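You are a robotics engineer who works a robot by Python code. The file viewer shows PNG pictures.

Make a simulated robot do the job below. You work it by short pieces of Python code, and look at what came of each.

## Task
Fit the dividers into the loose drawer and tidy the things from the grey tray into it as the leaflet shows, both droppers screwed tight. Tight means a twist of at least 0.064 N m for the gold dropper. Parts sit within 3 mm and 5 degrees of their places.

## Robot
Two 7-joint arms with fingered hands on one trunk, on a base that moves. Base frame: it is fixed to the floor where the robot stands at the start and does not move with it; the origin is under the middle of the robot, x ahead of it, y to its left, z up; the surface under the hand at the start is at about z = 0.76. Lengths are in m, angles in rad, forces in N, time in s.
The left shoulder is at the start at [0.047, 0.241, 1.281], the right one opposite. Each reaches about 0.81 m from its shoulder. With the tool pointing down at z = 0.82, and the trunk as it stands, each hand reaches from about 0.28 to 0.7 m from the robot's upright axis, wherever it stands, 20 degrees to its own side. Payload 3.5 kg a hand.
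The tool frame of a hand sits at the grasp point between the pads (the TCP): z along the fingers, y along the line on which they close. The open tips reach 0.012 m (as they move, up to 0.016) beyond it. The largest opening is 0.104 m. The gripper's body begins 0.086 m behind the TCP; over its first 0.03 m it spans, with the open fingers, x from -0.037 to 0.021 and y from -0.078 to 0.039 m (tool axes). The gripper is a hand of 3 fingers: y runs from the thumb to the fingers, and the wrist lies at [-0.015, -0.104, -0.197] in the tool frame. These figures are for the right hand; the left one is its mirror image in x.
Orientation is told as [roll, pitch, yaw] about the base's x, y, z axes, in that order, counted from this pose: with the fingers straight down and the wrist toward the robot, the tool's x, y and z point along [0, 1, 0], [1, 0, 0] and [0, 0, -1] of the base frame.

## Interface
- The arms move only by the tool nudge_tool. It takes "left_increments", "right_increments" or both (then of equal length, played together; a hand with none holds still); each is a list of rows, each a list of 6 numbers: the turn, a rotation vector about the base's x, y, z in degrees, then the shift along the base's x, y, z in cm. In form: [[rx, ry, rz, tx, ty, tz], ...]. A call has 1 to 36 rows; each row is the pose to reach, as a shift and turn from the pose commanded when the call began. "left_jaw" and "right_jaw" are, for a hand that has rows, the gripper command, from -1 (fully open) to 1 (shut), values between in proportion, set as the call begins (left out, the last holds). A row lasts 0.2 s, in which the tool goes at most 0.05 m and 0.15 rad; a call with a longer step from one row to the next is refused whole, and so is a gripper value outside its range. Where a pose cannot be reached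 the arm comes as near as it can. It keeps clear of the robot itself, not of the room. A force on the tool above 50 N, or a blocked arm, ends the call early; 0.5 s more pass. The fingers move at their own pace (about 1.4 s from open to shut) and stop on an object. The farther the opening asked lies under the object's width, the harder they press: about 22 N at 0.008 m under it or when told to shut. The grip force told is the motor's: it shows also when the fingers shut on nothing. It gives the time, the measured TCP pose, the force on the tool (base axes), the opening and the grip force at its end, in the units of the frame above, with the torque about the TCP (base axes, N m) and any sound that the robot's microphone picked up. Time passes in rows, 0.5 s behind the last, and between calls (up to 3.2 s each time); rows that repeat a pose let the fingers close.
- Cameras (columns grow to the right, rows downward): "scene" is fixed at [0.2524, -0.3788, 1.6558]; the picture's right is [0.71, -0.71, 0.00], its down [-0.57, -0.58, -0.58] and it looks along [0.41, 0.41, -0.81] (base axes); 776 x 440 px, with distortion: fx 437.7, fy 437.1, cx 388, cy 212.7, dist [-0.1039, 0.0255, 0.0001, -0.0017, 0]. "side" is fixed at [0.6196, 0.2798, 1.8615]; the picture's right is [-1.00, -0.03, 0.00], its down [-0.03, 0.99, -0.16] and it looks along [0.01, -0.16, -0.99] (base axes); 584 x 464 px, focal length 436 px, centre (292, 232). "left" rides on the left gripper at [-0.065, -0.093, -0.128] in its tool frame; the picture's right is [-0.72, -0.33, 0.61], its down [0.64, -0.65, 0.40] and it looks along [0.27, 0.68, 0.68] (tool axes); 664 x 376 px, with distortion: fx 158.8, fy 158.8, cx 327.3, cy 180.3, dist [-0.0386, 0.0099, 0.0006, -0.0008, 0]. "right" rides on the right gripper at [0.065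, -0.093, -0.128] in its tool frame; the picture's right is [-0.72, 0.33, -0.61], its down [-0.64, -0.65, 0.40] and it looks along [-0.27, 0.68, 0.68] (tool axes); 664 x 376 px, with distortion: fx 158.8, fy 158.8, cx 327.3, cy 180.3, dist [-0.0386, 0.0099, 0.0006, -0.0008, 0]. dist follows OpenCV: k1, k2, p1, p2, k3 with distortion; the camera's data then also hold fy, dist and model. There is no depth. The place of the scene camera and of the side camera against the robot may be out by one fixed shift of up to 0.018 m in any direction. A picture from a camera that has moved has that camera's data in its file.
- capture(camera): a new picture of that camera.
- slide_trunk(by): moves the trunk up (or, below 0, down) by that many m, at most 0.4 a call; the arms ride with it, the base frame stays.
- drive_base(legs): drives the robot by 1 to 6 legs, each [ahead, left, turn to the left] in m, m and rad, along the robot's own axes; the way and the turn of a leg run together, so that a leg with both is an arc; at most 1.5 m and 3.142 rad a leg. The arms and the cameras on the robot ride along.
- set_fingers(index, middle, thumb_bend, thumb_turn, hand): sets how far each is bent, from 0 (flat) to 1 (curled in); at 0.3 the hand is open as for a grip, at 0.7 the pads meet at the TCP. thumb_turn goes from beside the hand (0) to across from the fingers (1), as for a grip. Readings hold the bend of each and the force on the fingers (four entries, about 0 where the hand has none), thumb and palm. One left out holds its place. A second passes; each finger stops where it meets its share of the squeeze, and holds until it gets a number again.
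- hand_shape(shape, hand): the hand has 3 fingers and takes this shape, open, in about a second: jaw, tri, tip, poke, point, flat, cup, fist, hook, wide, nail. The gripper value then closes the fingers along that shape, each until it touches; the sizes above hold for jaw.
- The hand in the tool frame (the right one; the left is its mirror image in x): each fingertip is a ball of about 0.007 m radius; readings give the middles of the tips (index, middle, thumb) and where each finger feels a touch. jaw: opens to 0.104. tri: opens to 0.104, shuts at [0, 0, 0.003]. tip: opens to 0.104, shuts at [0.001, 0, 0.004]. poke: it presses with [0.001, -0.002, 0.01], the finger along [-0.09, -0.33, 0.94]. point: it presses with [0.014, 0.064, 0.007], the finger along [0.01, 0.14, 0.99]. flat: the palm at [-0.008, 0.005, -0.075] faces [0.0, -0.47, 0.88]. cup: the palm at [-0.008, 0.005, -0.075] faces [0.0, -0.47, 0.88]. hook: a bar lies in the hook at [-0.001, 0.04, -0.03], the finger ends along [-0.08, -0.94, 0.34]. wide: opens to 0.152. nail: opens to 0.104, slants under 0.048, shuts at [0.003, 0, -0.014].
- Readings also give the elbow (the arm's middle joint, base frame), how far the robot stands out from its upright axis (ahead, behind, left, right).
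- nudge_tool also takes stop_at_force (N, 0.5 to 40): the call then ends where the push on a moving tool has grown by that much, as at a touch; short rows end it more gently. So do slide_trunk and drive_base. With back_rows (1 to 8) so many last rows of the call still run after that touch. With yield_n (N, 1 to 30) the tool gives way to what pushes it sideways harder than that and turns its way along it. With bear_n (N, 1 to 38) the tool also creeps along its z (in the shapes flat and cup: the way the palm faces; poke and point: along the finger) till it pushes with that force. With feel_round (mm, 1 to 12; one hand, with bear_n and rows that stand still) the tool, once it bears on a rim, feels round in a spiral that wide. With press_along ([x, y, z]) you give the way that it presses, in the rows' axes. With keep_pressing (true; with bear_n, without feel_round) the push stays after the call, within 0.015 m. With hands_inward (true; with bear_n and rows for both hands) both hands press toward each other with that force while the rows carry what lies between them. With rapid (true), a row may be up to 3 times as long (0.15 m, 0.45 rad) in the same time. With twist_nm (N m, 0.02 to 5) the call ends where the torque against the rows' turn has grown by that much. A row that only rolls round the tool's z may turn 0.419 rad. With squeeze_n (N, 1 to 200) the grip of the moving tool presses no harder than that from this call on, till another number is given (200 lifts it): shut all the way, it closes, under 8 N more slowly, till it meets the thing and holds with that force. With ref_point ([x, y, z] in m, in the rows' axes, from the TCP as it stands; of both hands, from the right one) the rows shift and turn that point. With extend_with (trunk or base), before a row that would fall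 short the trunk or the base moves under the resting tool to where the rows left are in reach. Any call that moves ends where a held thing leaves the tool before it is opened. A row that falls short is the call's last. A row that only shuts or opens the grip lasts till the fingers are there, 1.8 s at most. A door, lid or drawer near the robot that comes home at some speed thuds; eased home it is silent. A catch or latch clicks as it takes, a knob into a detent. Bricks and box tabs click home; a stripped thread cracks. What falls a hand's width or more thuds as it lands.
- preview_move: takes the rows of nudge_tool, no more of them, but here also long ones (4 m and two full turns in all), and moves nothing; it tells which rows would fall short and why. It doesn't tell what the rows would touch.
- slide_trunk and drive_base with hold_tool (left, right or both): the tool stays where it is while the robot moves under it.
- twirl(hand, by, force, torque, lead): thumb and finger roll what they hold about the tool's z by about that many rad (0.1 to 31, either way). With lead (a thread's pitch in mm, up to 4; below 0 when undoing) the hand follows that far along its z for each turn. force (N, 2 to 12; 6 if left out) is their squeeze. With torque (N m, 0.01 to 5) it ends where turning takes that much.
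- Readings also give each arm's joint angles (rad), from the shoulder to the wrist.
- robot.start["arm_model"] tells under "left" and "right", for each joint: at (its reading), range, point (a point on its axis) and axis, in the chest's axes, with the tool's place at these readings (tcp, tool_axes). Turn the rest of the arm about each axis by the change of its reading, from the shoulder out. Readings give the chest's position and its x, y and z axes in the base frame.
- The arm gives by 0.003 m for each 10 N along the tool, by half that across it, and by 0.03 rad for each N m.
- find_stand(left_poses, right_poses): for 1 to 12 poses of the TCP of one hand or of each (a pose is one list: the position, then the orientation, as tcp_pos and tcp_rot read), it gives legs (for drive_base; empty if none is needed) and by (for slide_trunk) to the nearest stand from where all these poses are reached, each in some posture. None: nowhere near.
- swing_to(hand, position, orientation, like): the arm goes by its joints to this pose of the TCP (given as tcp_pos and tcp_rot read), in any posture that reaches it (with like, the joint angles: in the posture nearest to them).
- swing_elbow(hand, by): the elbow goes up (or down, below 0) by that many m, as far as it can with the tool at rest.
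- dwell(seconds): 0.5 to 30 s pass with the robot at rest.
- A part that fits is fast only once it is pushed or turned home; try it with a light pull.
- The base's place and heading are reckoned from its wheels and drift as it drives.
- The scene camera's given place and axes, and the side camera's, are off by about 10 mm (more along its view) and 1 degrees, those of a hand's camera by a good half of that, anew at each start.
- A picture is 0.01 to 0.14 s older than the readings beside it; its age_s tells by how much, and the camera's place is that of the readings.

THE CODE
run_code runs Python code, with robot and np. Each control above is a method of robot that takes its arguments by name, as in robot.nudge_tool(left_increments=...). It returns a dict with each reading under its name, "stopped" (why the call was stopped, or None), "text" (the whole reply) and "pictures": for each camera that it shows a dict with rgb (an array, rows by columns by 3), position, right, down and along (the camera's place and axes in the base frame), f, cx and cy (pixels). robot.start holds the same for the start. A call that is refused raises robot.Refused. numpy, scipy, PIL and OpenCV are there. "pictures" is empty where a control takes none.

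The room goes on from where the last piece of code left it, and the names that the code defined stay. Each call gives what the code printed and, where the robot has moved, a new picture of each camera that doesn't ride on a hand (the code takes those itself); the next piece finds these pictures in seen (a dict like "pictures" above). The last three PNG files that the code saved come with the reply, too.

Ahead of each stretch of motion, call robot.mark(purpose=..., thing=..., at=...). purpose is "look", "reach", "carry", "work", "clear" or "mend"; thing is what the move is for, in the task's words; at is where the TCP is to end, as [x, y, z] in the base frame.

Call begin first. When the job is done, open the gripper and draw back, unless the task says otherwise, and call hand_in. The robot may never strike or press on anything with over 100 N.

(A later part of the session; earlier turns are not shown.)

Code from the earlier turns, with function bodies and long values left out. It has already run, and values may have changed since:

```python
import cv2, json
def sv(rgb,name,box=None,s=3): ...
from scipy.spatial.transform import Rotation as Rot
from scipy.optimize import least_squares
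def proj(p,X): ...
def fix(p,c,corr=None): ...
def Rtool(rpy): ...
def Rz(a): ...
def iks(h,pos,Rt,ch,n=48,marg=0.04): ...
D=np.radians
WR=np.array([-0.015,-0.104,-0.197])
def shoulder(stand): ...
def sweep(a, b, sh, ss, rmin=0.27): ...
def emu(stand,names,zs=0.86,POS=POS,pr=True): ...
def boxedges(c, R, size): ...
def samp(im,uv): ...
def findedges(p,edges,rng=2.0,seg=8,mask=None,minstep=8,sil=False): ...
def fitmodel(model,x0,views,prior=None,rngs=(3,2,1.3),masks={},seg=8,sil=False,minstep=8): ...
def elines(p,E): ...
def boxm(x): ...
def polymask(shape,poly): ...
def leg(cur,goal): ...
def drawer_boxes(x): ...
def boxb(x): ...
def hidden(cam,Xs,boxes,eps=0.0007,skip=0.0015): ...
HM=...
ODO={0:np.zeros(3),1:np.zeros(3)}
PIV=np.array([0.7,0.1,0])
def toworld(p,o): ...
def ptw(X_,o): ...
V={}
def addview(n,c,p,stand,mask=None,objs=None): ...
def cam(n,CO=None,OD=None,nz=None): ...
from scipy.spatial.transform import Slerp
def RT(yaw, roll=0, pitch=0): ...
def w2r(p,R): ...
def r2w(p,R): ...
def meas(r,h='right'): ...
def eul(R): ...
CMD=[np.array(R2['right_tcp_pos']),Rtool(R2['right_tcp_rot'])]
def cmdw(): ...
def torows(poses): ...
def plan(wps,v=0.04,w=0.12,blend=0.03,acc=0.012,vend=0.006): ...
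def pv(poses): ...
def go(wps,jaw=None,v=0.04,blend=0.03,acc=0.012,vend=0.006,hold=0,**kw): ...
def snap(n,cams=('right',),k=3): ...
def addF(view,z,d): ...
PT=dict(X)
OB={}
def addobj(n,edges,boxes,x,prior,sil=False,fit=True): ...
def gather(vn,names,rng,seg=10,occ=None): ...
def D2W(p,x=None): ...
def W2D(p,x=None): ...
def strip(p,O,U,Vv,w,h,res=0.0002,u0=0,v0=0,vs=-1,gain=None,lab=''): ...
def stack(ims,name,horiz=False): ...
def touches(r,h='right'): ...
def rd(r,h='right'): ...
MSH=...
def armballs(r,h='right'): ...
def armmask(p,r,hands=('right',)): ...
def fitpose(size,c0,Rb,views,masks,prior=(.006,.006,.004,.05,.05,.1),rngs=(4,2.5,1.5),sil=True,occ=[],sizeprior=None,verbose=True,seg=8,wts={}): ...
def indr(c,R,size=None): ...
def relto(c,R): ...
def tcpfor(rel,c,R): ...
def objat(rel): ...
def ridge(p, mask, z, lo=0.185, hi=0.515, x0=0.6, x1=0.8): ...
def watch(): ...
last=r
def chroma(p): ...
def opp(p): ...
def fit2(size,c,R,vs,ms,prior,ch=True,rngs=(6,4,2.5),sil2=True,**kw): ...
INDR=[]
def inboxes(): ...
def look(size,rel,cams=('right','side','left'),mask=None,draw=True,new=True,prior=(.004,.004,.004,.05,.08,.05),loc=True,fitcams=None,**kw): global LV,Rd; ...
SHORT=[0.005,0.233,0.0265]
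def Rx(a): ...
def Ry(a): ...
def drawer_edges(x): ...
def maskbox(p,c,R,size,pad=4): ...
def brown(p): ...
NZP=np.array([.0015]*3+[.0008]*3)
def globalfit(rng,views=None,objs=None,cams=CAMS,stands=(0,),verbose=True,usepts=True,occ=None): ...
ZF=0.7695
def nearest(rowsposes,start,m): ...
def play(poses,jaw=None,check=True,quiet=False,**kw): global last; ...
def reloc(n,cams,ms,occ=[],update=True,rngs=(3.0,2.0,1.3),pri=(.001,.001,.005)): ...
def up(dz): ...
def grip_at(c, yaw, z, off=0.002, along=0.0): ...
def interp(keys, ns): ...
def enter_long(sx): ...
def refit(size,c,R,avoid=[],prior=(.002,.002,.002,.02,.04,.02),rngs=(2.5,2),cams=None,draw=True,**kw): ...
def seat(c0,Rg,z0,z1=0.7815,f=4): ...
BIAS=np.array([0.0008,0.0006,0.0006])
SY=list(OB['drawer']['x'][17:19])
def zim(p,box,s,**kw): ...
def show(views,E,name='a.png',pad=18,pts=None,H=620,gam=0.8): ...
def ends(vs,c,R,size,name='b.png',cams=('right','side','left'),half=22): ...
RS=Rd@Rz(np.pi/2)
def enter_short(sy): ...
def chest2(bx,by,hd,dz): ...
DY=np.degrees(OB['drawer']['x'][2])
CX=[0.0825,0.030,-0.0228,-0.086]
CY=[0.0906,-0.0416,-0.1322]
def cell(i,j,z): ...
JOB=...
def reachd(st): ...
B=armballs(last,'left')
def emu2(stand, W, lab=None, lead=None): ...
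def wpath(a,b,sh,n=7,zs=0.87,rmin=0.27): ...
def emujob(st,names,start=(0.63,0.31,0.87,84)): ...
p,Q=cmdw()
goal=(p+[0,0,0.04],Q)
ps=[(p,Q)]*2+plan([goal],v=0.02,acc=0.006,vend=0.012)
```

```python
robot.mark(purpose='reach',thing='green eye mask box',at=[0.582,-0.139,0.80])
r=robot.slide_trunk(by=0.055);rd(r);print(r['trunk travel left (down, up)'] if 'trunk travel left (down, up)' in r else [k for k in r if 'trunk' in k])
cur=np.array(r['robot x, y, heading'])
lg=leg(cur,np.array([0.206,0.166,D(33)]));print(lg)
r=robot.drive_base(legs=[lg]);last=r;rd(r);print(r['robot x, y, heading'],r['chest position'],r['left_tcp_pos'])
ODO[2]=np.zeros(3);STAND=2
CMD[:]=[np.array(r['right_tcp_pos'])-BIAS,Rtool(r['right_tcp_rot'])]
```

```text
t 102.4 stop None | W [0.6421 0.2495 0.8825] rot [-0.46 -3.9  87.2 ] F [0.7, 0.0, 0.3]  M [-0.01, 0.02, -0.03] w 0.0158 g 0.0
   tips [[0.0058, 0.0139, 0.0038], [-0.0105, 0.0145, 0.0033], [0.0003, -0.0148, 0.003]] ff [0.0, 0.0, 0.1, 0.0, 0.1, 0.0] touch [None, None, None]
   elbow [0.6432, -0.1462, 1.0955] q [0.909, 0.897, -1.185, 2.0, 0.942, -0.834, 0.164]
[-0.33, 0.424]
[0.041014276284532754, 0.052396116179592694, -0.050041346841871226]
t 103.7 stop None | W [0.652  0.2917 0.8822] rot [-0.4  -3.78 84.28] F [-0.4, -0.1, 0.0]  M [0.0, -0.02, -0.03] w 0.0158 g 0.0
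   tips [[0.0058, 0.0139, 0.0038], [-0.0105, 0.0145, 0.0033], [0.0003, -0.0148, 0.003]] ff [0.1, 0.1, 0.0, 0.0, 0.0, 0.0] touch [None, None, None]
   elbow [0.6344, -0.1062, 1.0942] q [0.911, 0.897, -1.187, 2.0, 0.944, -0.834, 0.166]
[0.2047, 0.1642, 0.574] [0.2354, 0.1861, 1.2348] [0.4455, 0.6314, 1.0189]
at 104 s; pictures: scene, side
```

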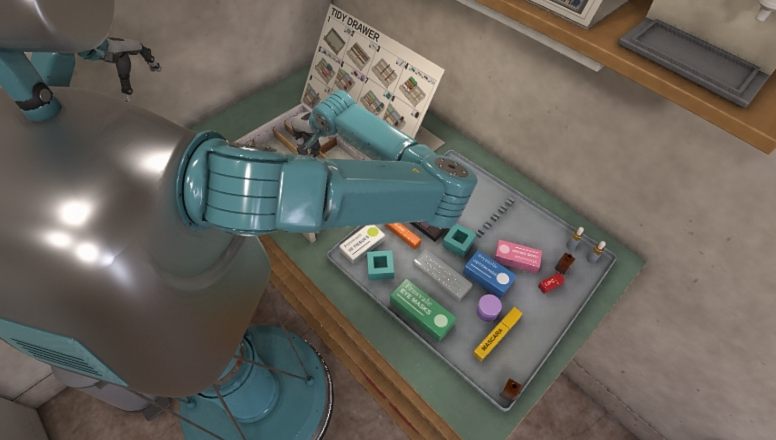

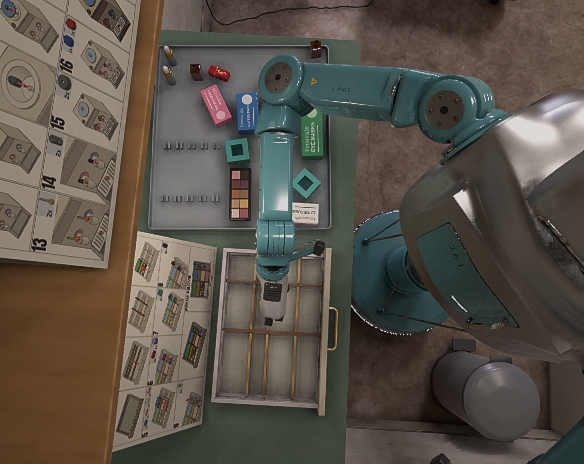

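```python
print(NZP,PIV)
TRAY=['green','masc','pal','blue','orange','tis','pink','lips','h1','h2','b1','b2']
def staticE(tray=True):
    E=list(drawer_edges(OB['drawer']['x']));sil=[False]*len(E);nd=len(E)
    for b in inboxes(): E+=boxedges(*b)
    if tray:
        for k in TRAY:
            if k!='pal': E+=OB[k]['e'](OB[k]['x'])
    return E,nd
def staticB(): return drawer_boxes(OB['drawer']['x'])+inboxes()+sum([OB[k]['b'](OB[k]['x']) for k in TRAY],[])
def locstand(names,masks,rngs=(6,4,2.5,1.5,1.2),pri=(.006,.006,.012),update=True,tray=True):
    E,nd=staticE(tray);Aa=np.array([e[0] for e in E]);Bb=np.array([e[1] for e in E]);o0=ODO[STAND].copy();x=np.zeros(3+6*len(names));occ=staticB()
    def cs(x):
        od=dict(ODO);od[STAND]=o0+x[:3]
        return [cam(n,OD=od,nz=x[3+6*i:9+6*i]) for i,n in enumerate(names)]
    for rng in rngs:
        O=[]
        for p,mk in zip(cs(x),masks):
            ob=findedges(p,E,rng,10,mk)
            Xs=np.array([E[q[0]][0]+q[1]*(E[q[0]][1]-E[q[0]][0]) for q in ob]);hd=hidden(p['position'],Xs,occ);ob=[q for q,g in zip(ob,hd) if not g]
            O.append(tuple(np.array([q[j] for q in ob]) for j in range(5)))
        def res(x,parts=False):
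            r=[((proj(p,Aa[i]+t[:,None]*(Bb[i]-Aa[i]))-uv)*nr).sum(1)*w/0.5 for p,(i,t,uv,nr,w) in zip(cs(x),O)]
            if parts: return r
            e=np.concatenate(r);return np.r_[np.sign(e)*np.sqrt(np.log1p(e*e)),x[:3]/pri,x[3:]/np.tile(NZP,len(names))]
        s=least_squares(res,x,x_scale=0.001);x=s.x
    sd=np.sqrt(np.diag(np.linalg.inv(s.jac.T@s.jac)))
    print('odo',((o0+x[:3])*1000).round(2),'sd',(sd[:3]*1000).round(2),'nz',(x[3:]*1000).round(1),[(len(q),round(float(np.median(np.abs(q)))*0.5,2)) for q in res(x,True)])
    if update:
        ODO[STAND]=o0+x[:3]
        for i,n in enumerate(names): V[n]['nz']=x[3+6*i:9+6*i].copy()
    return x
snap('s2_',('right','left','side','scene'))
for k in ['s2_r','s2_l','s2_side','s2_scene']: V[k]['objs']=[]
mR=MSH|HM['right'];mL=HM['left']|armmask(cam('s2_l'),last)
x=locstand(['s2_r','s2_l'],[mR,mL])
E,nd=staticE()
show({'r':cam('s2_r'),'l':cam('s2_l')},E[:nd+60],H=760)
```

```text
[0.0015 0.0015 0.0015 0.0008 0.0008 0.0008] [0.7 0.1 0. ]
odo [0.71 0.85 1.79] sd [0.66 0.64 1.15] nz [-0.5  0.8  0.5 -0.2 -0.3 -0.1  0.9 -1.7 -0.   0.2  0.3 -2. ] [(313, 0.15), (735, 0.16)]
at 104 s; pictures: a.png
```

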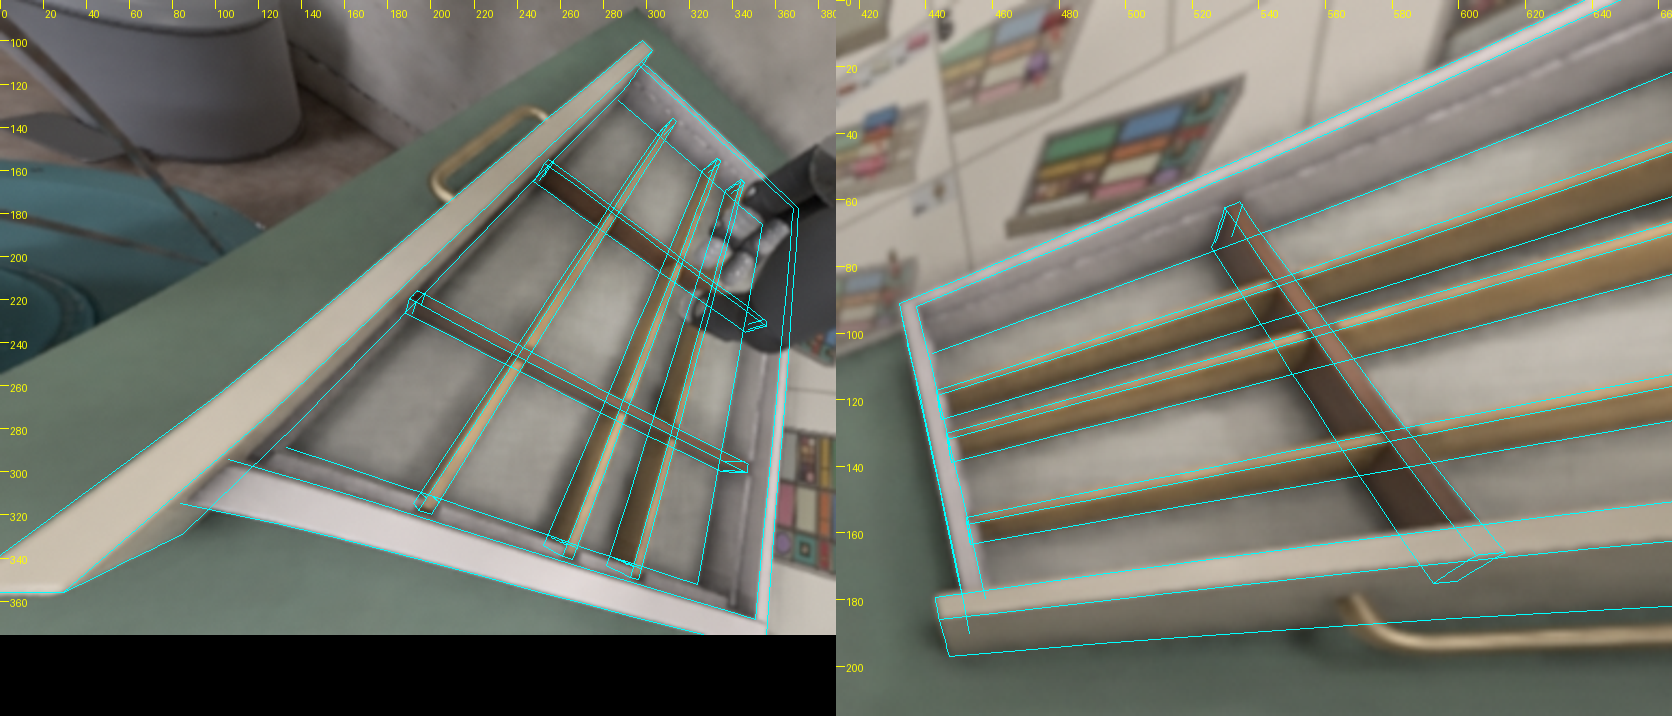

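```python
def shw():
    cp=np.array(last['chest position']);cR=np.array(last['chest axes']).T;return ptw(cp+cR@np.array([0.02,-0.2405,0]),ODO[STAND])
def handballs(w):
    yt=w/2+0.007;caps=[]
    for x in(0.006,-0.011):
        kn=np.array([x,max(0.045,0.038+0.45*yt),-0.035]);caps+=[(np.array([x,yt,0.004]),kn,0.007,0.010),(kn,np.array([x,0.035,-0.075]),0.010,0.012)]
    k2=np.array([0,-yt*0.5-0.02,-0.05]);caps+=[(np.array([0,-yt,0.003]),k2,0.007,0.013),(k2,np.array([0,-0.035,-0.1]),0.013,0.02),(np.array([-0.012,-0.05,-0.135]),np.array([-0.003,0.02,-0.095]),0.034,0.025),(np.array([0.065,-0.093,-0.135]),np.array([0.066,-0.093,-0.135]),0.024,0.024)]
    out=[np.r_[a+t*(b-a),r0+t*(r1-r0)] for a,b,r0,r1 in caps for t in np.linspace(0,1,max(2,int(np.linalg.norm(b-a)/0.004)))]
    return np.array(out)
def bx(cx,cy,yaw,W,L,z0,z1): return (np.array([cx,cy,(z0+z1)/2]),Rz(D(yaw)),np.array([W,L,z1-z0]))
EXTRA={'clear':bx(0.676,-0.111,1.6,0.045,0.136,0.767,0.780),'jar':bx(0.680,-0.237,0,0.040,0.047,0.767,0.803),'jar2':bx(0.680,-0.237,0,0.047,0.040,0.767,0.803),
       'd1':bx(0.952,-0.28,0,0.024,0.024,0.767,0.845),'d2':bx(0.954,-0.336,0,0.024,0.024,0.767,0.845),'n1':bx(0.8863,-0.2941,0,0.014,0.014,0.8,0.822),'n2':bx(0.5765,-0.371,0,0.014,0.014,0.8,0.822)}
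def obstacles(skip=()):
    o={'wall%d'%i:b for i,b in enumerate(drawer_boxes(OB['drawer']['x']))};o.update({'in%d'%i:b for i,b in enumerate(inboxes())})
    for k in TRAY: o[k]=OB[k]['b'](OB[k]['x'])[0]
    o.update(EXTRA);o['tray']=bx(0.76,-0.13,1.7,0.45,0.5,0.76,0.767)
    return {k:b for k,b in o.items() if k not in skip}
def sdf(X,b):
    q=np.abs((X-b[0])@b[1])-np.asarray(b[2])/2;return np.linalg.norm(np.maximum(q,0),axis=1)+np.minimum(q.max(1),0)
def boxpts(size):
    h=np.array(size)/2;return np.vstack([a+np.linspace(0,1,max(2,int(np.linalg.norm(b-a)/0.002)))[:,None]*(b-a) for a,b,_,_ in boxedges(np.zeros(3),np.eye(3),size)])
def clearance(ps,w,held=None,skip=(),top=4,start=True):
    B=handballs(w);lab=['hand']*len(B)
    if held is not None:
        X=boxpts(held[1])@held[0][1].T+held[0][0];B=np.vstack([B,np.c_[X,np.zeros(len(X))]]);lab+=['held']*len(X)
    lab=np.array(lab);ob=obstacles(skip);best={};P_=([cmdw()] if start else [])+list(ps)
    for i,((a,Ra),(b,Rb)) in enumerate(zip(P_[:-1],P_[1:])):
        for s in(0.25,0.5,0.75,1):
            Q=Rot.from_rotvec(s*Rot.from_matrix(Rb@Ra.T).as_rotvec()).as_matrix()@Ra;X=B[:,:3]@Q.T+a+s*(b-a)
            for k,o in ob.items():
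                if sdf(X[:1],o)[0]>0.2: continue
                d=sdf(X,o)-B[:,3]
                for l in set(lab):
                    m=d[lab==l].min()
                    if m<best.get((str(l),k),(1,))[0]: best[str(l),k]=(m,i+1)
    print('  clearance',[(k[0]+'/'+k[1],round(float(v[0])*1000,1),v[1]) for k,v in sorted(best.items(),key=lambda t:t[1][0])[:top]])
def route(goal,zt,rise=None,drop=None,rmin=0.27,n=8,extra=0):
    # up, across (bowed away from the shoulder), down; the turn is made on the way across
    p0,Q0=cmdw();p1,Q1=goal;z0=max(p0[2],zt if rise is None else rise);z1=max(p1[2],zt if drop is None else drop)
    y0,y1=eul(Q0)[2],eul(Q1)[2];ss=np.linspace(0,1,n+1)
    sw=sweep([p0[0],p0[1],zt,y0],[p1[0],p1[1],zt,y1],shw(),ss,rmin=rmin);sl=Slerp([0,1],Rot.from_matrix([Q0,Q1]))(ss).as_matrix()
    W=[]
    for s,q,Q in zip(ss,sw,sl):
        zl=z0*(1-s)+z1*s;z=zl+max(0,zt-(z0+z1)/2)*min(1,1.6*np.sin(np.pi*s))
        W.append((np.array([q[0]+extra*np.sin(np.pi*s),q[1],z]),Q))
    if z0-p0[2]<0.002: W=W[1:]
    if z1-p1[2]>0.002: W.append(goal)
    return W
def mk(purpose,thing,pose): robot.mark(purpose=purpose,thing=thing,at=[round(float(v),4) for v in w2r(*pose)[0]])
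g=OB['green']['x'];G=grip_at(g[:2],np.degrees(g[2]),0.8025);G=(G[0]-BIAS,G[1])
ps=plan(route(G,0.86,drop=0.845),v=0.042,w=0.135,blend=0.04)
print(len(ps),pv(ps));clearance(ps,0.072);print(np.array([np.r_[p*1000,eul(Q)[2]] for p,Q in ps]).round(0))
```

```text
18 every row is in reach
  clearance [('hand/green', 8.0, 18), ('hand/tray', 23.9, 18), ('hand/clear', 26.6, 18), ('hand/h1', 43.5, 13)]
[[ 661.  284.  881.   83.]
 [ 679.  269.  880.   80.]
 [ 706.  246.  878.   76.]
 [ 737.  217.  875.   70.]
 [ 765.  186.  873.   64.]
 [ 788.  152.  870.   58.]
 [ 803.  113.  866.   50.]
 [ 803.   72.  863.   43.]
 [ 788.   33.  860.   35.]
 [ 763.   -0.  857.   29.]
 [ 734.  -30.  854.   23.]
 [ 702.  -56.  852.   18.]
 [ 668.  -82.  850.   14.]
 [ 634. -105.  848.    9.]
 [ 599. -128.  845.    5.]
 [ 583. -139.  826.    3.]
 [ 583. -139.  808.    3.]
 [ 583. -139.  802.    3.]]
at 104 s; pictures: scene, side
```

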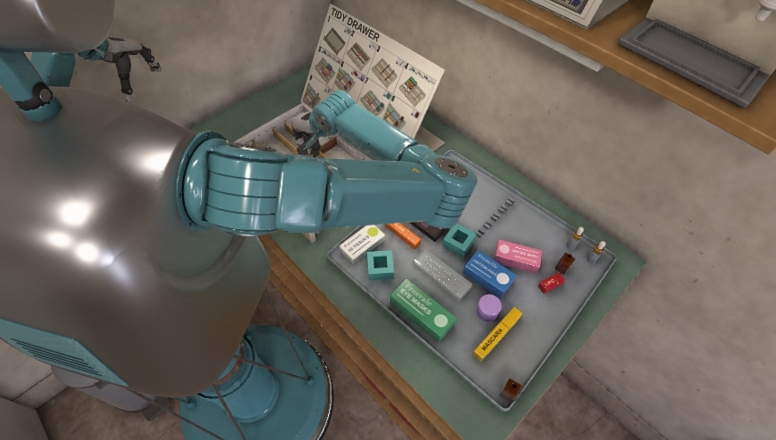

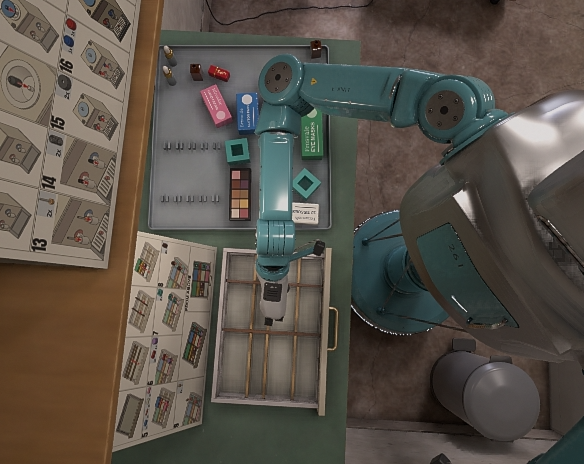

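```python
for rm in(0.19,0.21,0.22,0.23,0.25):
    ps=plan(route(G,0.86,drop=0.845,rmin=rm),v=0.042,w=0.135,blend=0.04)
    print(rm,len(ps),max(p[0] for p,_ in ps).round(3),pv(ps)[:150])
```

```text
0.19 16 0.718 every row is in reach
0.21 18 0.775 every row is in reach
0.22 18 0.803 every row is in reach
0.23 18 0.803 every row is in reach
0.25 18 0.803 every row is in reach
at 104 s; pictures: scene, side
```

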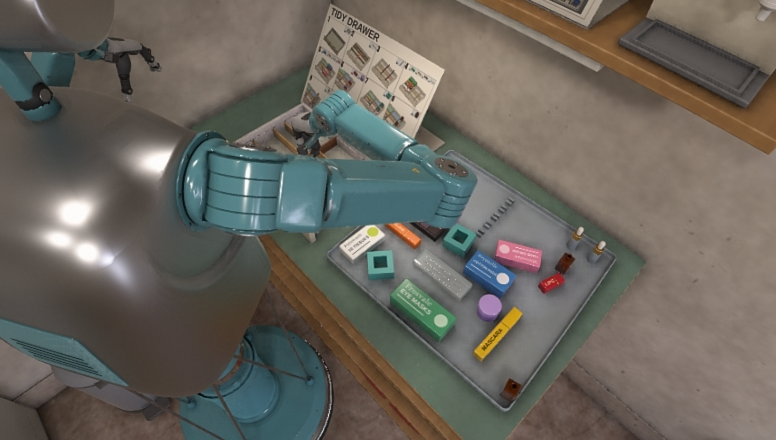

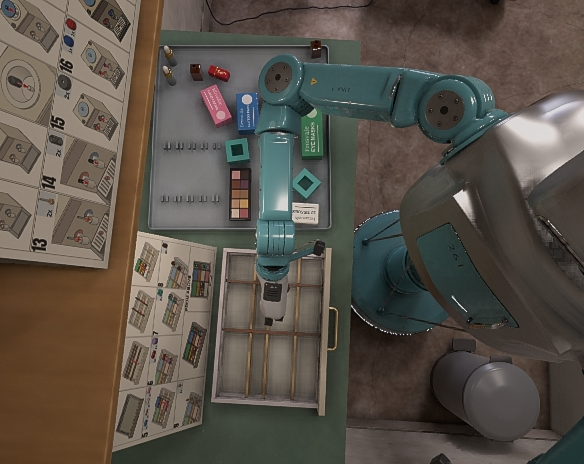

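```python
ps=plan(route(G,0.86,drop=0.845,rmin=0.195),v=0.042,w=0.135,blend=0.04)
clearance(ps,0.072);print(len(ps),max(p[0] for p,_ in ps))
mk('reach','green eye mask box',G)
r=play(ps,jaw=0.072)
snap('g6_',('right','left','side','scene'))
for k in ['g6_r','g6_l','g6_side','g6_scene']: V[k]['objs']=[]
show({'r':cam('g6_r'),'s':cam('g6_scene')},OB['green']['e'](OB['green']['x']),pad=45,H=760)
sv(V['g6_r']['p']['rgb'],'b.png',s=2)
```

```text
clearance [('hand/green', 8.0, 16), ('hand/tray', 23.9, 16), ('hand/clear', 26.6, 16), ('hand/wall3', 43.1, 6)]
16 0.7362791073152917
t 107.2 stop None | W [ 0.5829 -0.1374  0.8028] rot [ 0.   -0.17  3.08] F [0.2, -0.1, 0.1]  M [0.0, 0.0, 0.01] w 0.0705 g 0.1
   tips [[0.0059, 0.0431, 0.0042], [-0.0117, 0.0425, 0.0027], [0.0005, -0.0435, 0.0033]] ff [0.0, 0.0, 0.0, 0.1, 0.0, 0.1] touch [None, None, None]
   elbow [0.5341, -0.2676, 1.2515] q [0.412, 1.742, -1.855, 2.29, -0.665, -0.998, 2.534]
   rows 16 err mm [0.3 1.7 0.9] deg [ 0.01 -0.17  0.22]
at 107 s; pictures: scene, side, a.png, b.png
```

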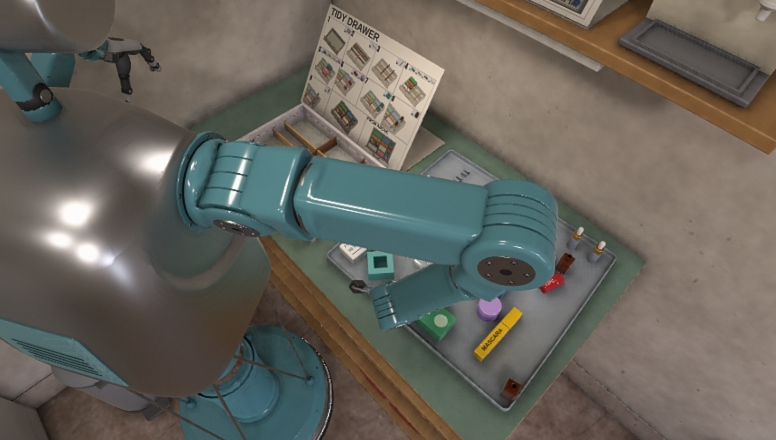

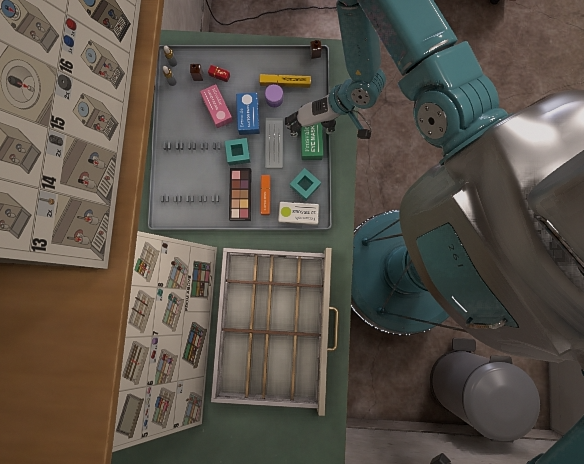

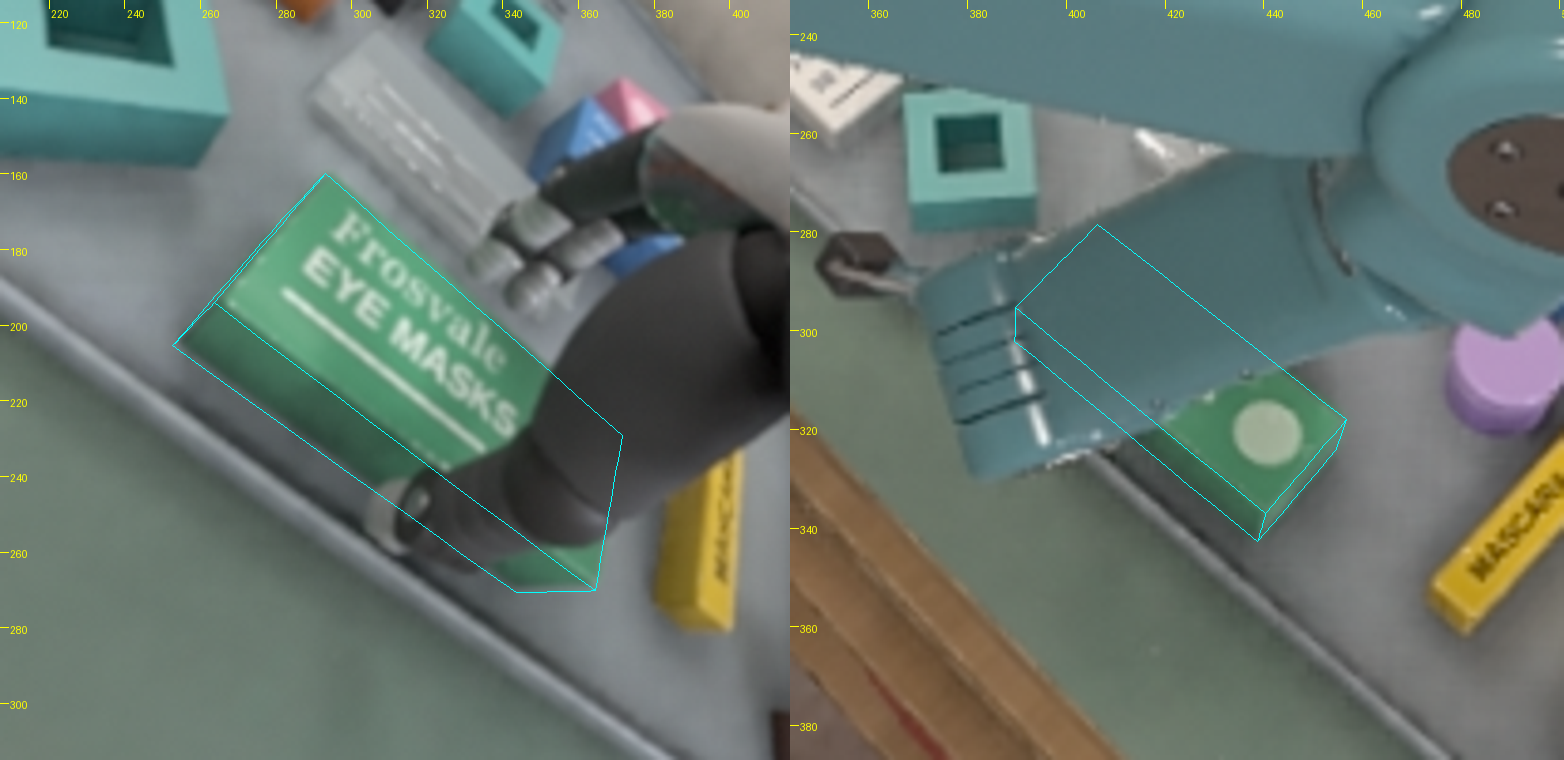

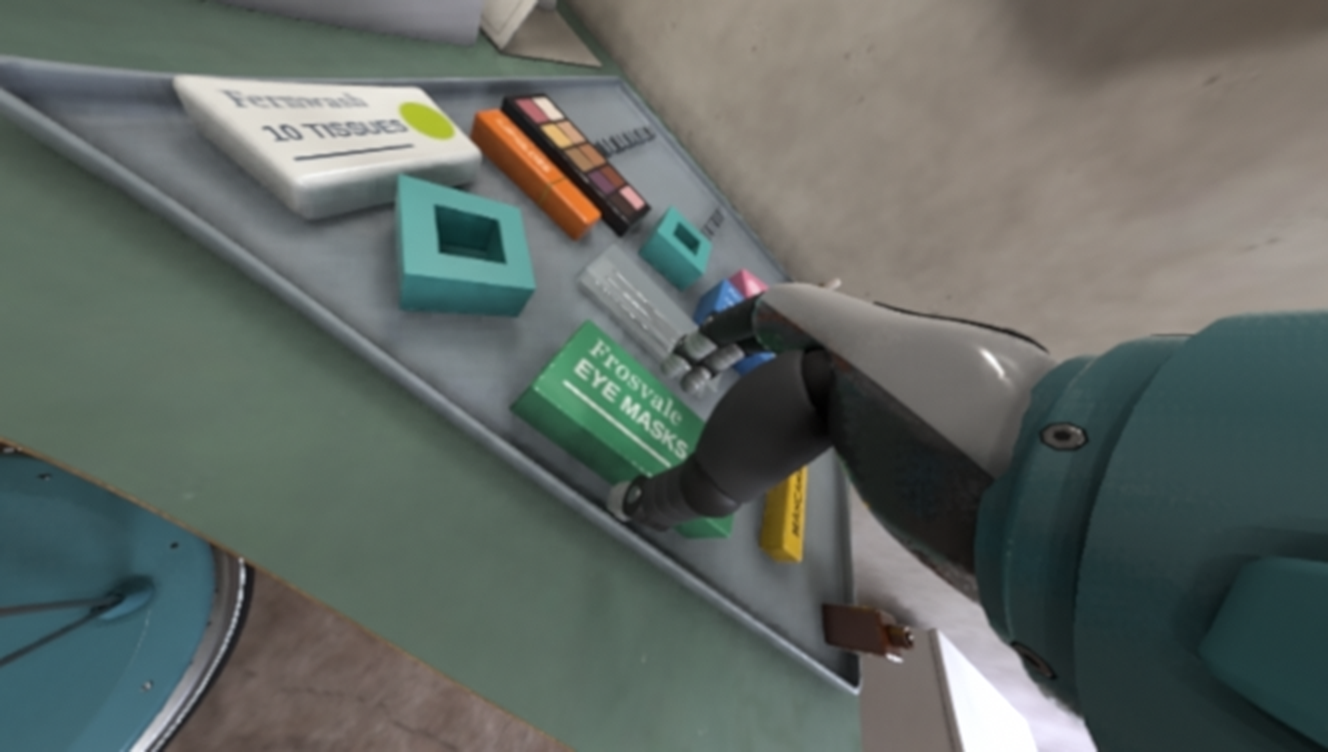

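```python
G=grip_at(g[:2],np.degrees(g[2]),0.7985,off=0.0005);G=(G[0]-BIAS,G[1])
r=play([G])
r=play([G]*4,jaw=0.0,squeeze_n=8)
snap('g7_',('right','side'))
for k in ['g7_r','g7_side']: V[k]['objs']=[]
show({'r':cam('g7_r')},OB['green']['e'](OB['green']['x']),pad=45,H=760)
```

```text
t 107.6 stop None | W [ 0.5815 -0.1372  0.7976] rot [-0.06 -0.17  2.91] F [-0.4, -0.6, -0.3]  M [-0.02, -0.02, 0.01] w 0.0705 g 0.0
   tips [[0.0059, 0.0431, 0.0042], [-0.0117, 0.0425, 0.0027], [0.0005, -0.0435, 0.0033]] ff [0.0, 0.0, 0.1, 0.0, 0.0, 0.0] touch [None, None, None]
   elbow [0.5361, -0.267, 1.2457] q [0.408, 1.726, -1.861, 2.279, -0.667, -1.007, 2.538]
   rows 1 err mm [ 0.4  2.  -0.3] deg [-0.05 -0.17  0.05]
t 109.4 stop None | W [ 0.5815 -0.1369  0.7977] rot [-0.06 -0.06  3.14] F [0.2, 0.6, 0.0] [0.19, -0.1, -0.05] M [-0.01, 0.02, 0.02] w 0.0486 g 8.1
   tips [[0.0061, 0.0305, 0.0041], [-0.0121, 0.0317, 0.0043], [0.0002, -0.0332, 0.0033]] ff [4.7, 2.9, 0.0, 0.1, 7.5, 0.0] touch [[0.0058, 0.0256, 0.0042], [-0.0113, 0.0258, 0.0039], [-0.0006, -0.0264, 0.003]]
   elbow [0.5361, -0.267, 1.2457] q [0.408, 1.726, -1.859, 2.279, -0.667, -1.007, 2.538]
   rows 4 err mm [ 0.4  2.3 -0.2] deg [-0.05 -0.06  0.28]
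at 109 s; pictures: scene, side, a.png
```

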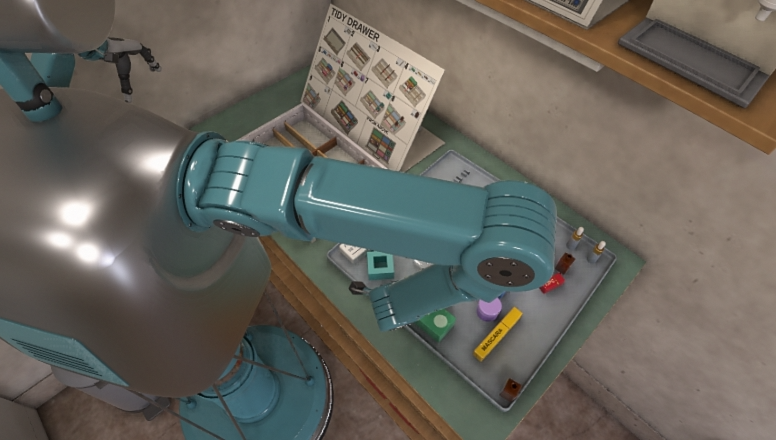

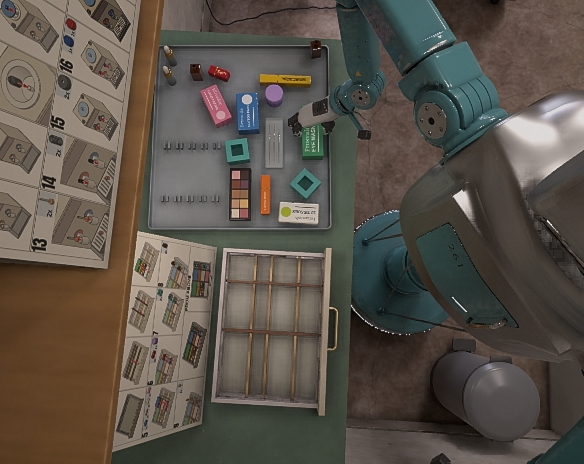

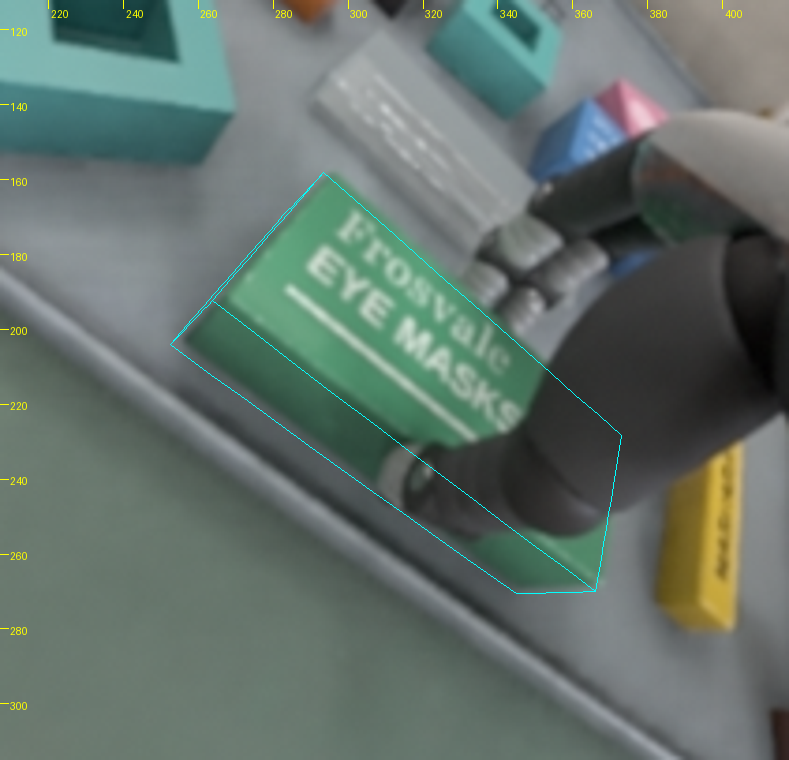

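```python
def polymask(polys,dil=2):
    m=np.zeros((376,664),np.uint8)
    for q in polys: cv2.fillPoly(m,[np.array(q,np.int32)],1)
    return cv2.dilate(m,np.ones((2*dil+1,)*2,np.uint8)).astype(bool)
BODY=[(376,146),(395,140),(420,146),(440,150),(530,172),(610,155),(664,155),(664,376),(535,376),(500,330),(488,290),(455,282),(425,255),(412,224),(400,200)]
M53=polymask([BODY,[(307,236),(311,230),(322,229),(345,227),(350,208),(362,192),(380,180),(410,172),(420,215),(385,240),(368,252),(352,256),(334,257),(320,251),(310,246)],[(329,189),(334,179),(340,170),(352,160),(378,146),(400,150),(400,176),(368,187),(353,195),(348,202),(341,200),(336,193)]])
def hmask(r=None):
    # the hand's outline in its own camera: body, plus fingers drawn from the read tips
    r=r or last;p=V[[k for k in V if V[k]['c']=='right'][-1]]['p'];p=fix(p,'right');tp=np.array(r['right_tcp_pos']);tR=Rtool(r['right_tcp_rot'])
    return proj(p,tp+np.array(r['right_fingertips'])@tR.T)
print(hmask())
GS=np.array([0.0531,0.1344,0.0335])
TRAY.remove('green')
c0=np.array([g[0],g[1],0.7835]);R0_=Rz(g[2])
x=locstand(['g7_r'],[M53|maskbox(cam('g7_r'),c0,R0_,GS)],rngs=(3,2,1.3),pri=(.0007,.0007,.001),update=False)
V['g7_r']['nz']=x[3:].copy();V['g7_r']['nz'][3:5]+=x[:2]
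vs={'right':cam('g7_r'),'side':cam('g7_side')};ms={'right':M53,'side':armmask(vs['side'],last)}
c,R,sz=fitpose(GS,c0,R0_,vs,ms,prior=(.003,.003,.0007,.01,.01,.04),rngs=(3,2,1.3),sil=False,sizeprior=[.0005]*3);print((c*1000).round(1),np.degrees(Rot.from_matrix(R).as_euler('xyz')).round(2),sz*1000)
show(vs,boxedges(c,R,sz),pad=25)
rel=relto(c,R);print(rel[0]*1000)
```

```text
[[329.9787 191.9714]
 [340.5069 200.3762]
 [313.6466 242.029 ]]
odo [-0.54  1.41  1.94] sd [0.54 0.54 0.86] nz [-0.6  0.1  1.9 -1.6  0.7 -0.5] [(156, 0.24)]
  fit {'right': (30, 0.08), 'side': (7, 0.14)} sd mm [0.4 0.3 0.5] deg [0.4  0.38 0.25]
[ 581.  -138.8  783.4] [ 0.33 -0.08  2.93] [ 53.0792 134.2892  33.5472]
[ 0.3551 -0.0756 14.541 ]
at 109 s; pictures: a.png
```

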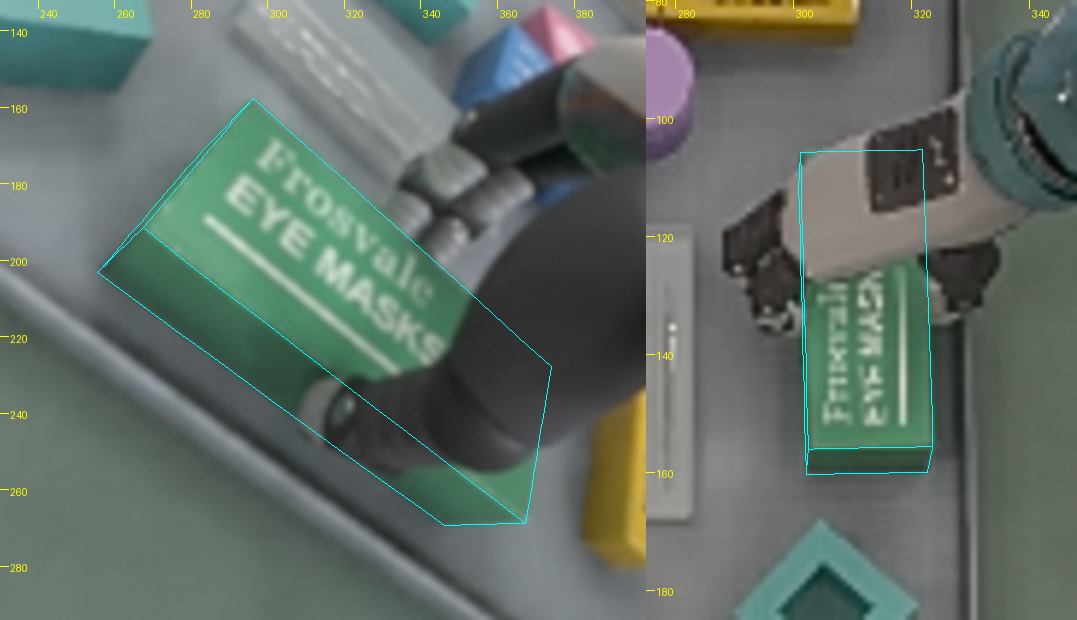

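```python
def placepose(rel,i,j,zc,dx=0,dy=0,Rextra=np.eye(3)):
    return tcpfor(rel,D2W(np.array([CX[i]+dx,CY[j]+dy,zc])),Rz(OB['drawer']['x'][2])@Rextra)
P=placepose(rel,0,0,0.8140,dy=0.001)
for rm in(0.19,0.2,0.21):
    ps=plan(route(P,0.872,rise=0.85,drop=0.868,rmin=rm),v=0.042,w=0.135,blend=0.035,vend=0.004,acc=0.011);t=pv(ps);print(rm,len(ps),max(p[0] for p,_ in ps).round(3),t[:200])
    if 'every row' in t: break
clearance(ps,0.05,held=(rel,GS),top=7);print(np.array([np.r_[p*1000,eul(Q)[2]] for p,Q in ps]).round(0))
```

```text
0.19 22 0.822 every row is in reach
  clearance [('held/tray', 1.9, 1), ('hand/wall1', 2.3, 22), ('held/wall6', 4.0, 22), ('held/wall4', 4.1, 22), ('held/in0', 4.3, 22), ('held/in3', 6.1, 22), ('held/wall2', 8.1, 21)]
[[ 581. -139.  809.    3.]
 [ 581. -139.  830.    3.]
 [ 595. -126.  852.    3.]
 [ 625.  -99.  856.    3.]
 [ 655.  -71.  860.    2.]
 [ 684.  -42.  863.    2.]
 [ 712.  -13.  866.    2.]
 [ 739.   18.  868.    2.]
 [ 763.   51.  869.    1.]
 [ 786.   84.  870.    1.]
 [ 803.  121.  871.    1.]
 [ 817.  160.  872.    1.]
 [ 822.  200.  874.    0.]
 [ 822.  241.  875.   -0.]
 [ 816.  281.  876.   -0.]
 [ 804.  320.  875.   -1.]
 [ 789.  358.  874.   -1.]
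 [ 772.  395.  871.   -1.]
 [ 756.  427.  867.   -1.]
 [ 750.  438.  847.   -2.]
 [ 750.  438.  832.   -2.]
 [ 750.  438.  829.   -2.]]
at 109 s; pictures: scene, side
```

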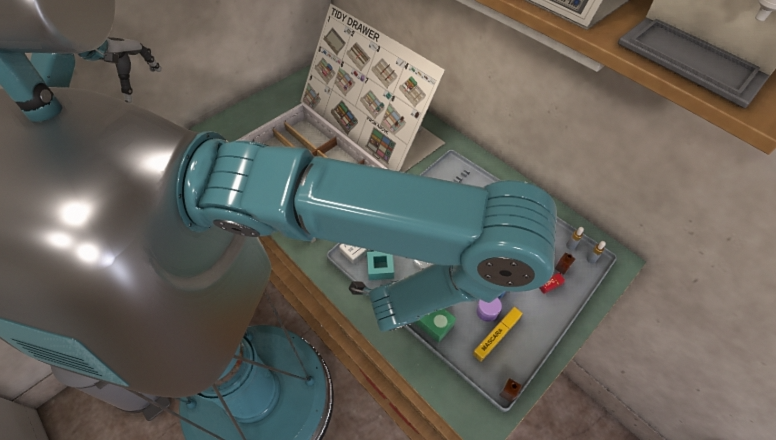

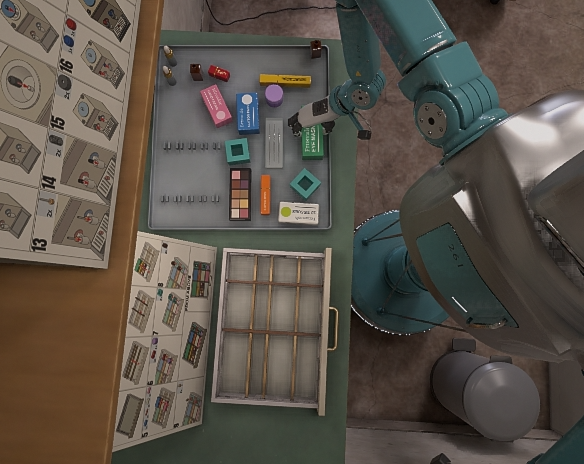

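```python
a_,b_,c_=PT['lBR'],PT['lTR'],PT['lTL'];ey=(c_-b_)/np.linalg.norm(c_-b_);ez=b_-a_;ez-=ey*(ez@ey);Hh=np.linalg.norm(ez);ez/=Hh;ex=np.cross(ey,ez)
EXTRA['leaflet']=(a_+(c_-b_)/2+ez*Hh/2+ex*0.004,np.c_[ex,ey,ez],np.array([0.012,np.linalg.norm(c_-b_)+0.01,Hh]))
print(ex,WR)
def clearance(ps,w,held=None,skip=(),top=5,start=True):
    B=handballs(w);lab=['hand']*len(B)
    if held is not None:
        X=boxpts(held[1])@held[0][1].T+held[0][0];B=np.vstack([B,np.c_[X,np.zeros(len(X))]]);lab+=['held']*len(X)
    lab=np.array(lab);ob=obstacles(skip);best={};P_=([cmdw()] if start else [])+list(ps)
    for i,((a,Ra),(b,Rb)) in enumerate(zip(P_[:-1],P_[1:])):
        for s in(0.25,0.5,0.75,1):
            Q=Rot.from_rotvec(s*Rot.from_matrix(Rb@Ra.T).as_rotvec()).as_matrix()@Ra;X=B[:,:3]@Q.T+a+s*(b-a)
            for k,o in ob.items():
                if sdf(X[:1],o)[0]>0.22: continue
                d=sdf(X,o)-B[:,3]
                for l in set(lab):
                    m=d[lab==l].min()
                    if m<best.get((str(l),k),(1,))[0]: best[str(l),k]=(m,i+1)
    L=sorted(best.items(),key=lambda t:t[1][0]);L=L[:top]+[q for q in L[top:] if q[0][1]=='leaflet'][:1]
    print('  clearance',[(k[0]+'/'+k[1],round(float(v[0])*1000,1),v[1]) for k,v in L])
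def route(goal,zt,rise=None,drop=None,dmin=0.265,n=16,turn=(0,1)):
    # up, across (drawn tight round the shoulder), down; the turn is made on the way across
    p0,Q0=cmdw();p1,Q1=goal;z0=max(p0[2],zt if rise is None else rise);z1=max(p1[2],zt if drop is None else drop)
    ss=np.linspace(0,1,n+1);sl=Slerp([0,1],Rot.from_matrix([Q0,Q1]))(np.clip((ss-turn[0])/(turn[1]-turn[0]),0,1)).as_matrix()
    z=z0*(1-ss)+z1*ss+max(0,zt-(z0+z1)/2)*np.minimum(1,1.6*np.sin(np.pi*ss))
    P_=np.c_[p0[:2]+ss[:,None]*(p1-p0)[:2],z];off=sl@WR;sh=shw()
    dn=np.linalg.norm(P_+off-sh,axis=1);need=np.minimum(dmin,np.minimum(dn[0]+0.15*ss,dn[-1]+0.15*(1-ss)))
    rr=np.sqrt(np.maximum(1e-6,need**2-(z+off[:,2]-sh[2])**2))
    for it in range(400):
        P_[1:-1,:2]=0.5*P_[1:-1,:2]+0.25*(P_[:-2,:2]+P_[2:,:2])
        w=(P_+off-sh)[:,:2];d=np.linalg.norm(w,axis=1);P_[1:-1,:2]+=(w/d[:,None]*np.maximum(0,rr-d)[:,None])[1:-1]
    W=list(zip(P_,sl))
    if z0-p0[2]<0.002: W=W[1:]
    if z1-p1[2]>0.002: W.append(goal)
    return W
def trip(goal,zt,rise=None,drop=None,turn=(0,1),blend=0.035,vend=0.004,show_=False):
    for dm in(0.262,0.272,0.285,0.30):
        ps=plan(route(goal,zt,rise,drop,dm,turn=turn),v=0.042,w=0.135,blend=blend,vend=vend,acc=0.011);t=pv(ps)
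        if 'every row' in t: break
    print('  dmin',dm,'rows',len(ps),'xmax',max(p[0] for p,_ in ps).round(3),t[:200])
    if show_: print(np.array([np.r_[p*1000,eul(Q)[2]] for p,Q in ps]).round(0))
    return ps
ps=trip(P,0.872,rise=0.85,drop=0.868,show_=True)
clearance(ps,0.05,held=(rel,GS),top=7)
```

```text
[ 0.8652 -0.0321 -0.5003] [-0.015 -0.104 -0.197]
  dmin 0.262 rows 21 xmax 0.75 every row is in reach
[[ 581. -139.  808.    3.]
 [ 581. -139.  830.    3.]
 [ 598. -132.  852.    3.]
 [ 632. -112.  857.    2.]
 [ 659.  -82.  862.    2.]
 [ 678.  -47.  866.    2.]
 [ 689.   -8.  868.    2.]
 [ 695.   32.  869.    1.]
 [ 700.   72.  870.    1.]
 [ 706.  112.  871.    1.]
 [ 711.  152.  873.    1.]
 [ 716.  192.  874.    0.]
 [ 722.  232.  875.   -0.]
 [ 727.  272.  876.   -0.]
 [ 733.  312.  876.   -1.]
 [ 738.  352.  874.   -1.]
 [ 744.  392.  871.   -1.]
 [ 749.  426.  867.   -1.]
 [ 750.  438.  847.   -2.]
 [ 750.  438.  832.   -2.]
 [ 750.  438.  829.   -2.]]
  clearance [('held/tray', 1.8, 1), ('hand/wall1', 2.3, 21), ('held/wall6', 4.0, 21), ('held/wall4', 4.1, 21), ('held/in0', 4.3, 21), ('held/in3', 6.1, 21), ('held/wall2', 8.1, 20), ('held/leaflet', 50.4, 21)]
at 109 s; pictures: scene, side
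```

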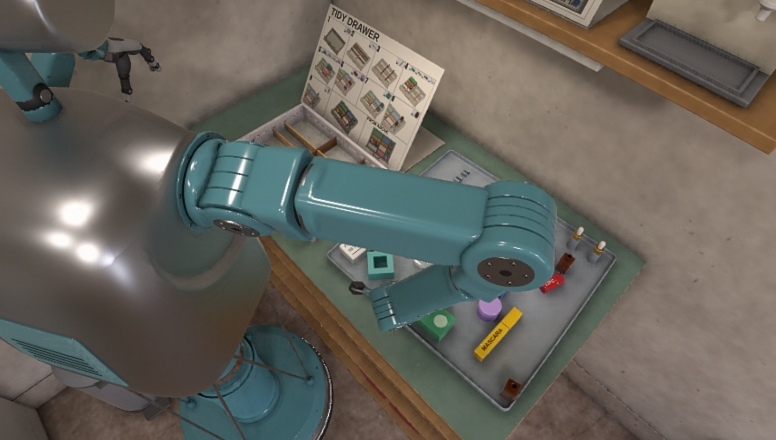

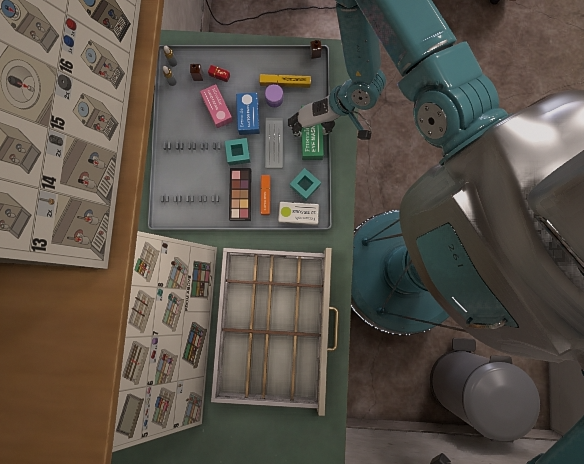

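```python
P=placepose(rel,0,0,0.838,dy=0.001)
ps=trip(P,0.872,rise=0.85,drop=0.868,vend=0.006)
clearance(ps,0.05,held=(rel,GS),top=4)
mk('carry','green eye mask box',placepose(rel,0,0,0.8140))
r=play(ps)
c,R=look(GS,rel,mask=M53,ch=False,sil2=False,rngs=(5,3))
```

```text
dmin 0.262 rows 20 xmax 0.75 every row is in reach
  clearance [('held/tray', 1.9, 1), ('held/wall2', 9.9, 20), ('held/wall1', 10.0, 20), ('hand/tray', 22.6, 1), ('held/leaflet', 62.5, 20)]
t 114.0 stop None | W [0.7508 0.4384 0.8545] rot [-0.17 -0.4  -1.39] F [0.1, 0.0, 0.0]  M [-0.01, 0.0, 0.02] w 0.0484 g 8.1
   tips [[0.0061, 0.0305, 0.0041], [-0.0121, 0.0317, 0.0043], [0.0002, -0.0332, 0.0033]] ff [4.6, 2.4, 0.1, 0.0, 6.9, 0.1] touch [[0.006, 0.0263, 0.0046], [-0.0112, 0.0263, 0.0037], [-0.0001, -0.0272, 0.0026]]
   elbow [0.5907, 0.153, 1.0801] q [1.115, 0.021, -1.208, 1.0, 0.267, -1.491, 1.529]
   rows 20 err mm [0.6 0.8 2. ] deg [ 0.14 -0.48  0.12]
  drawer moved mm [-0.12 -0.14] deg 0.02 cam noise [ 1.3  0.8 -0.4 -0.6  0.3 -1.   0.4  0.3  0.3 -0.1  0.3 -0.1]
  fit {'right': (23, 0.06), 'side': (8, 0.2), 'left': (11, 0.21)} sd mm [0.5 0.3 0.6] deg [0.62 0.56 0.39]
  in drawer: c mm [ 83.4  91.  837.5] tilt x,y / yaw [-0.36 -0.92 -1.21] [ 53.1 134.4  33.5]
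at 114 s; pictures: scene, side, a.png
```

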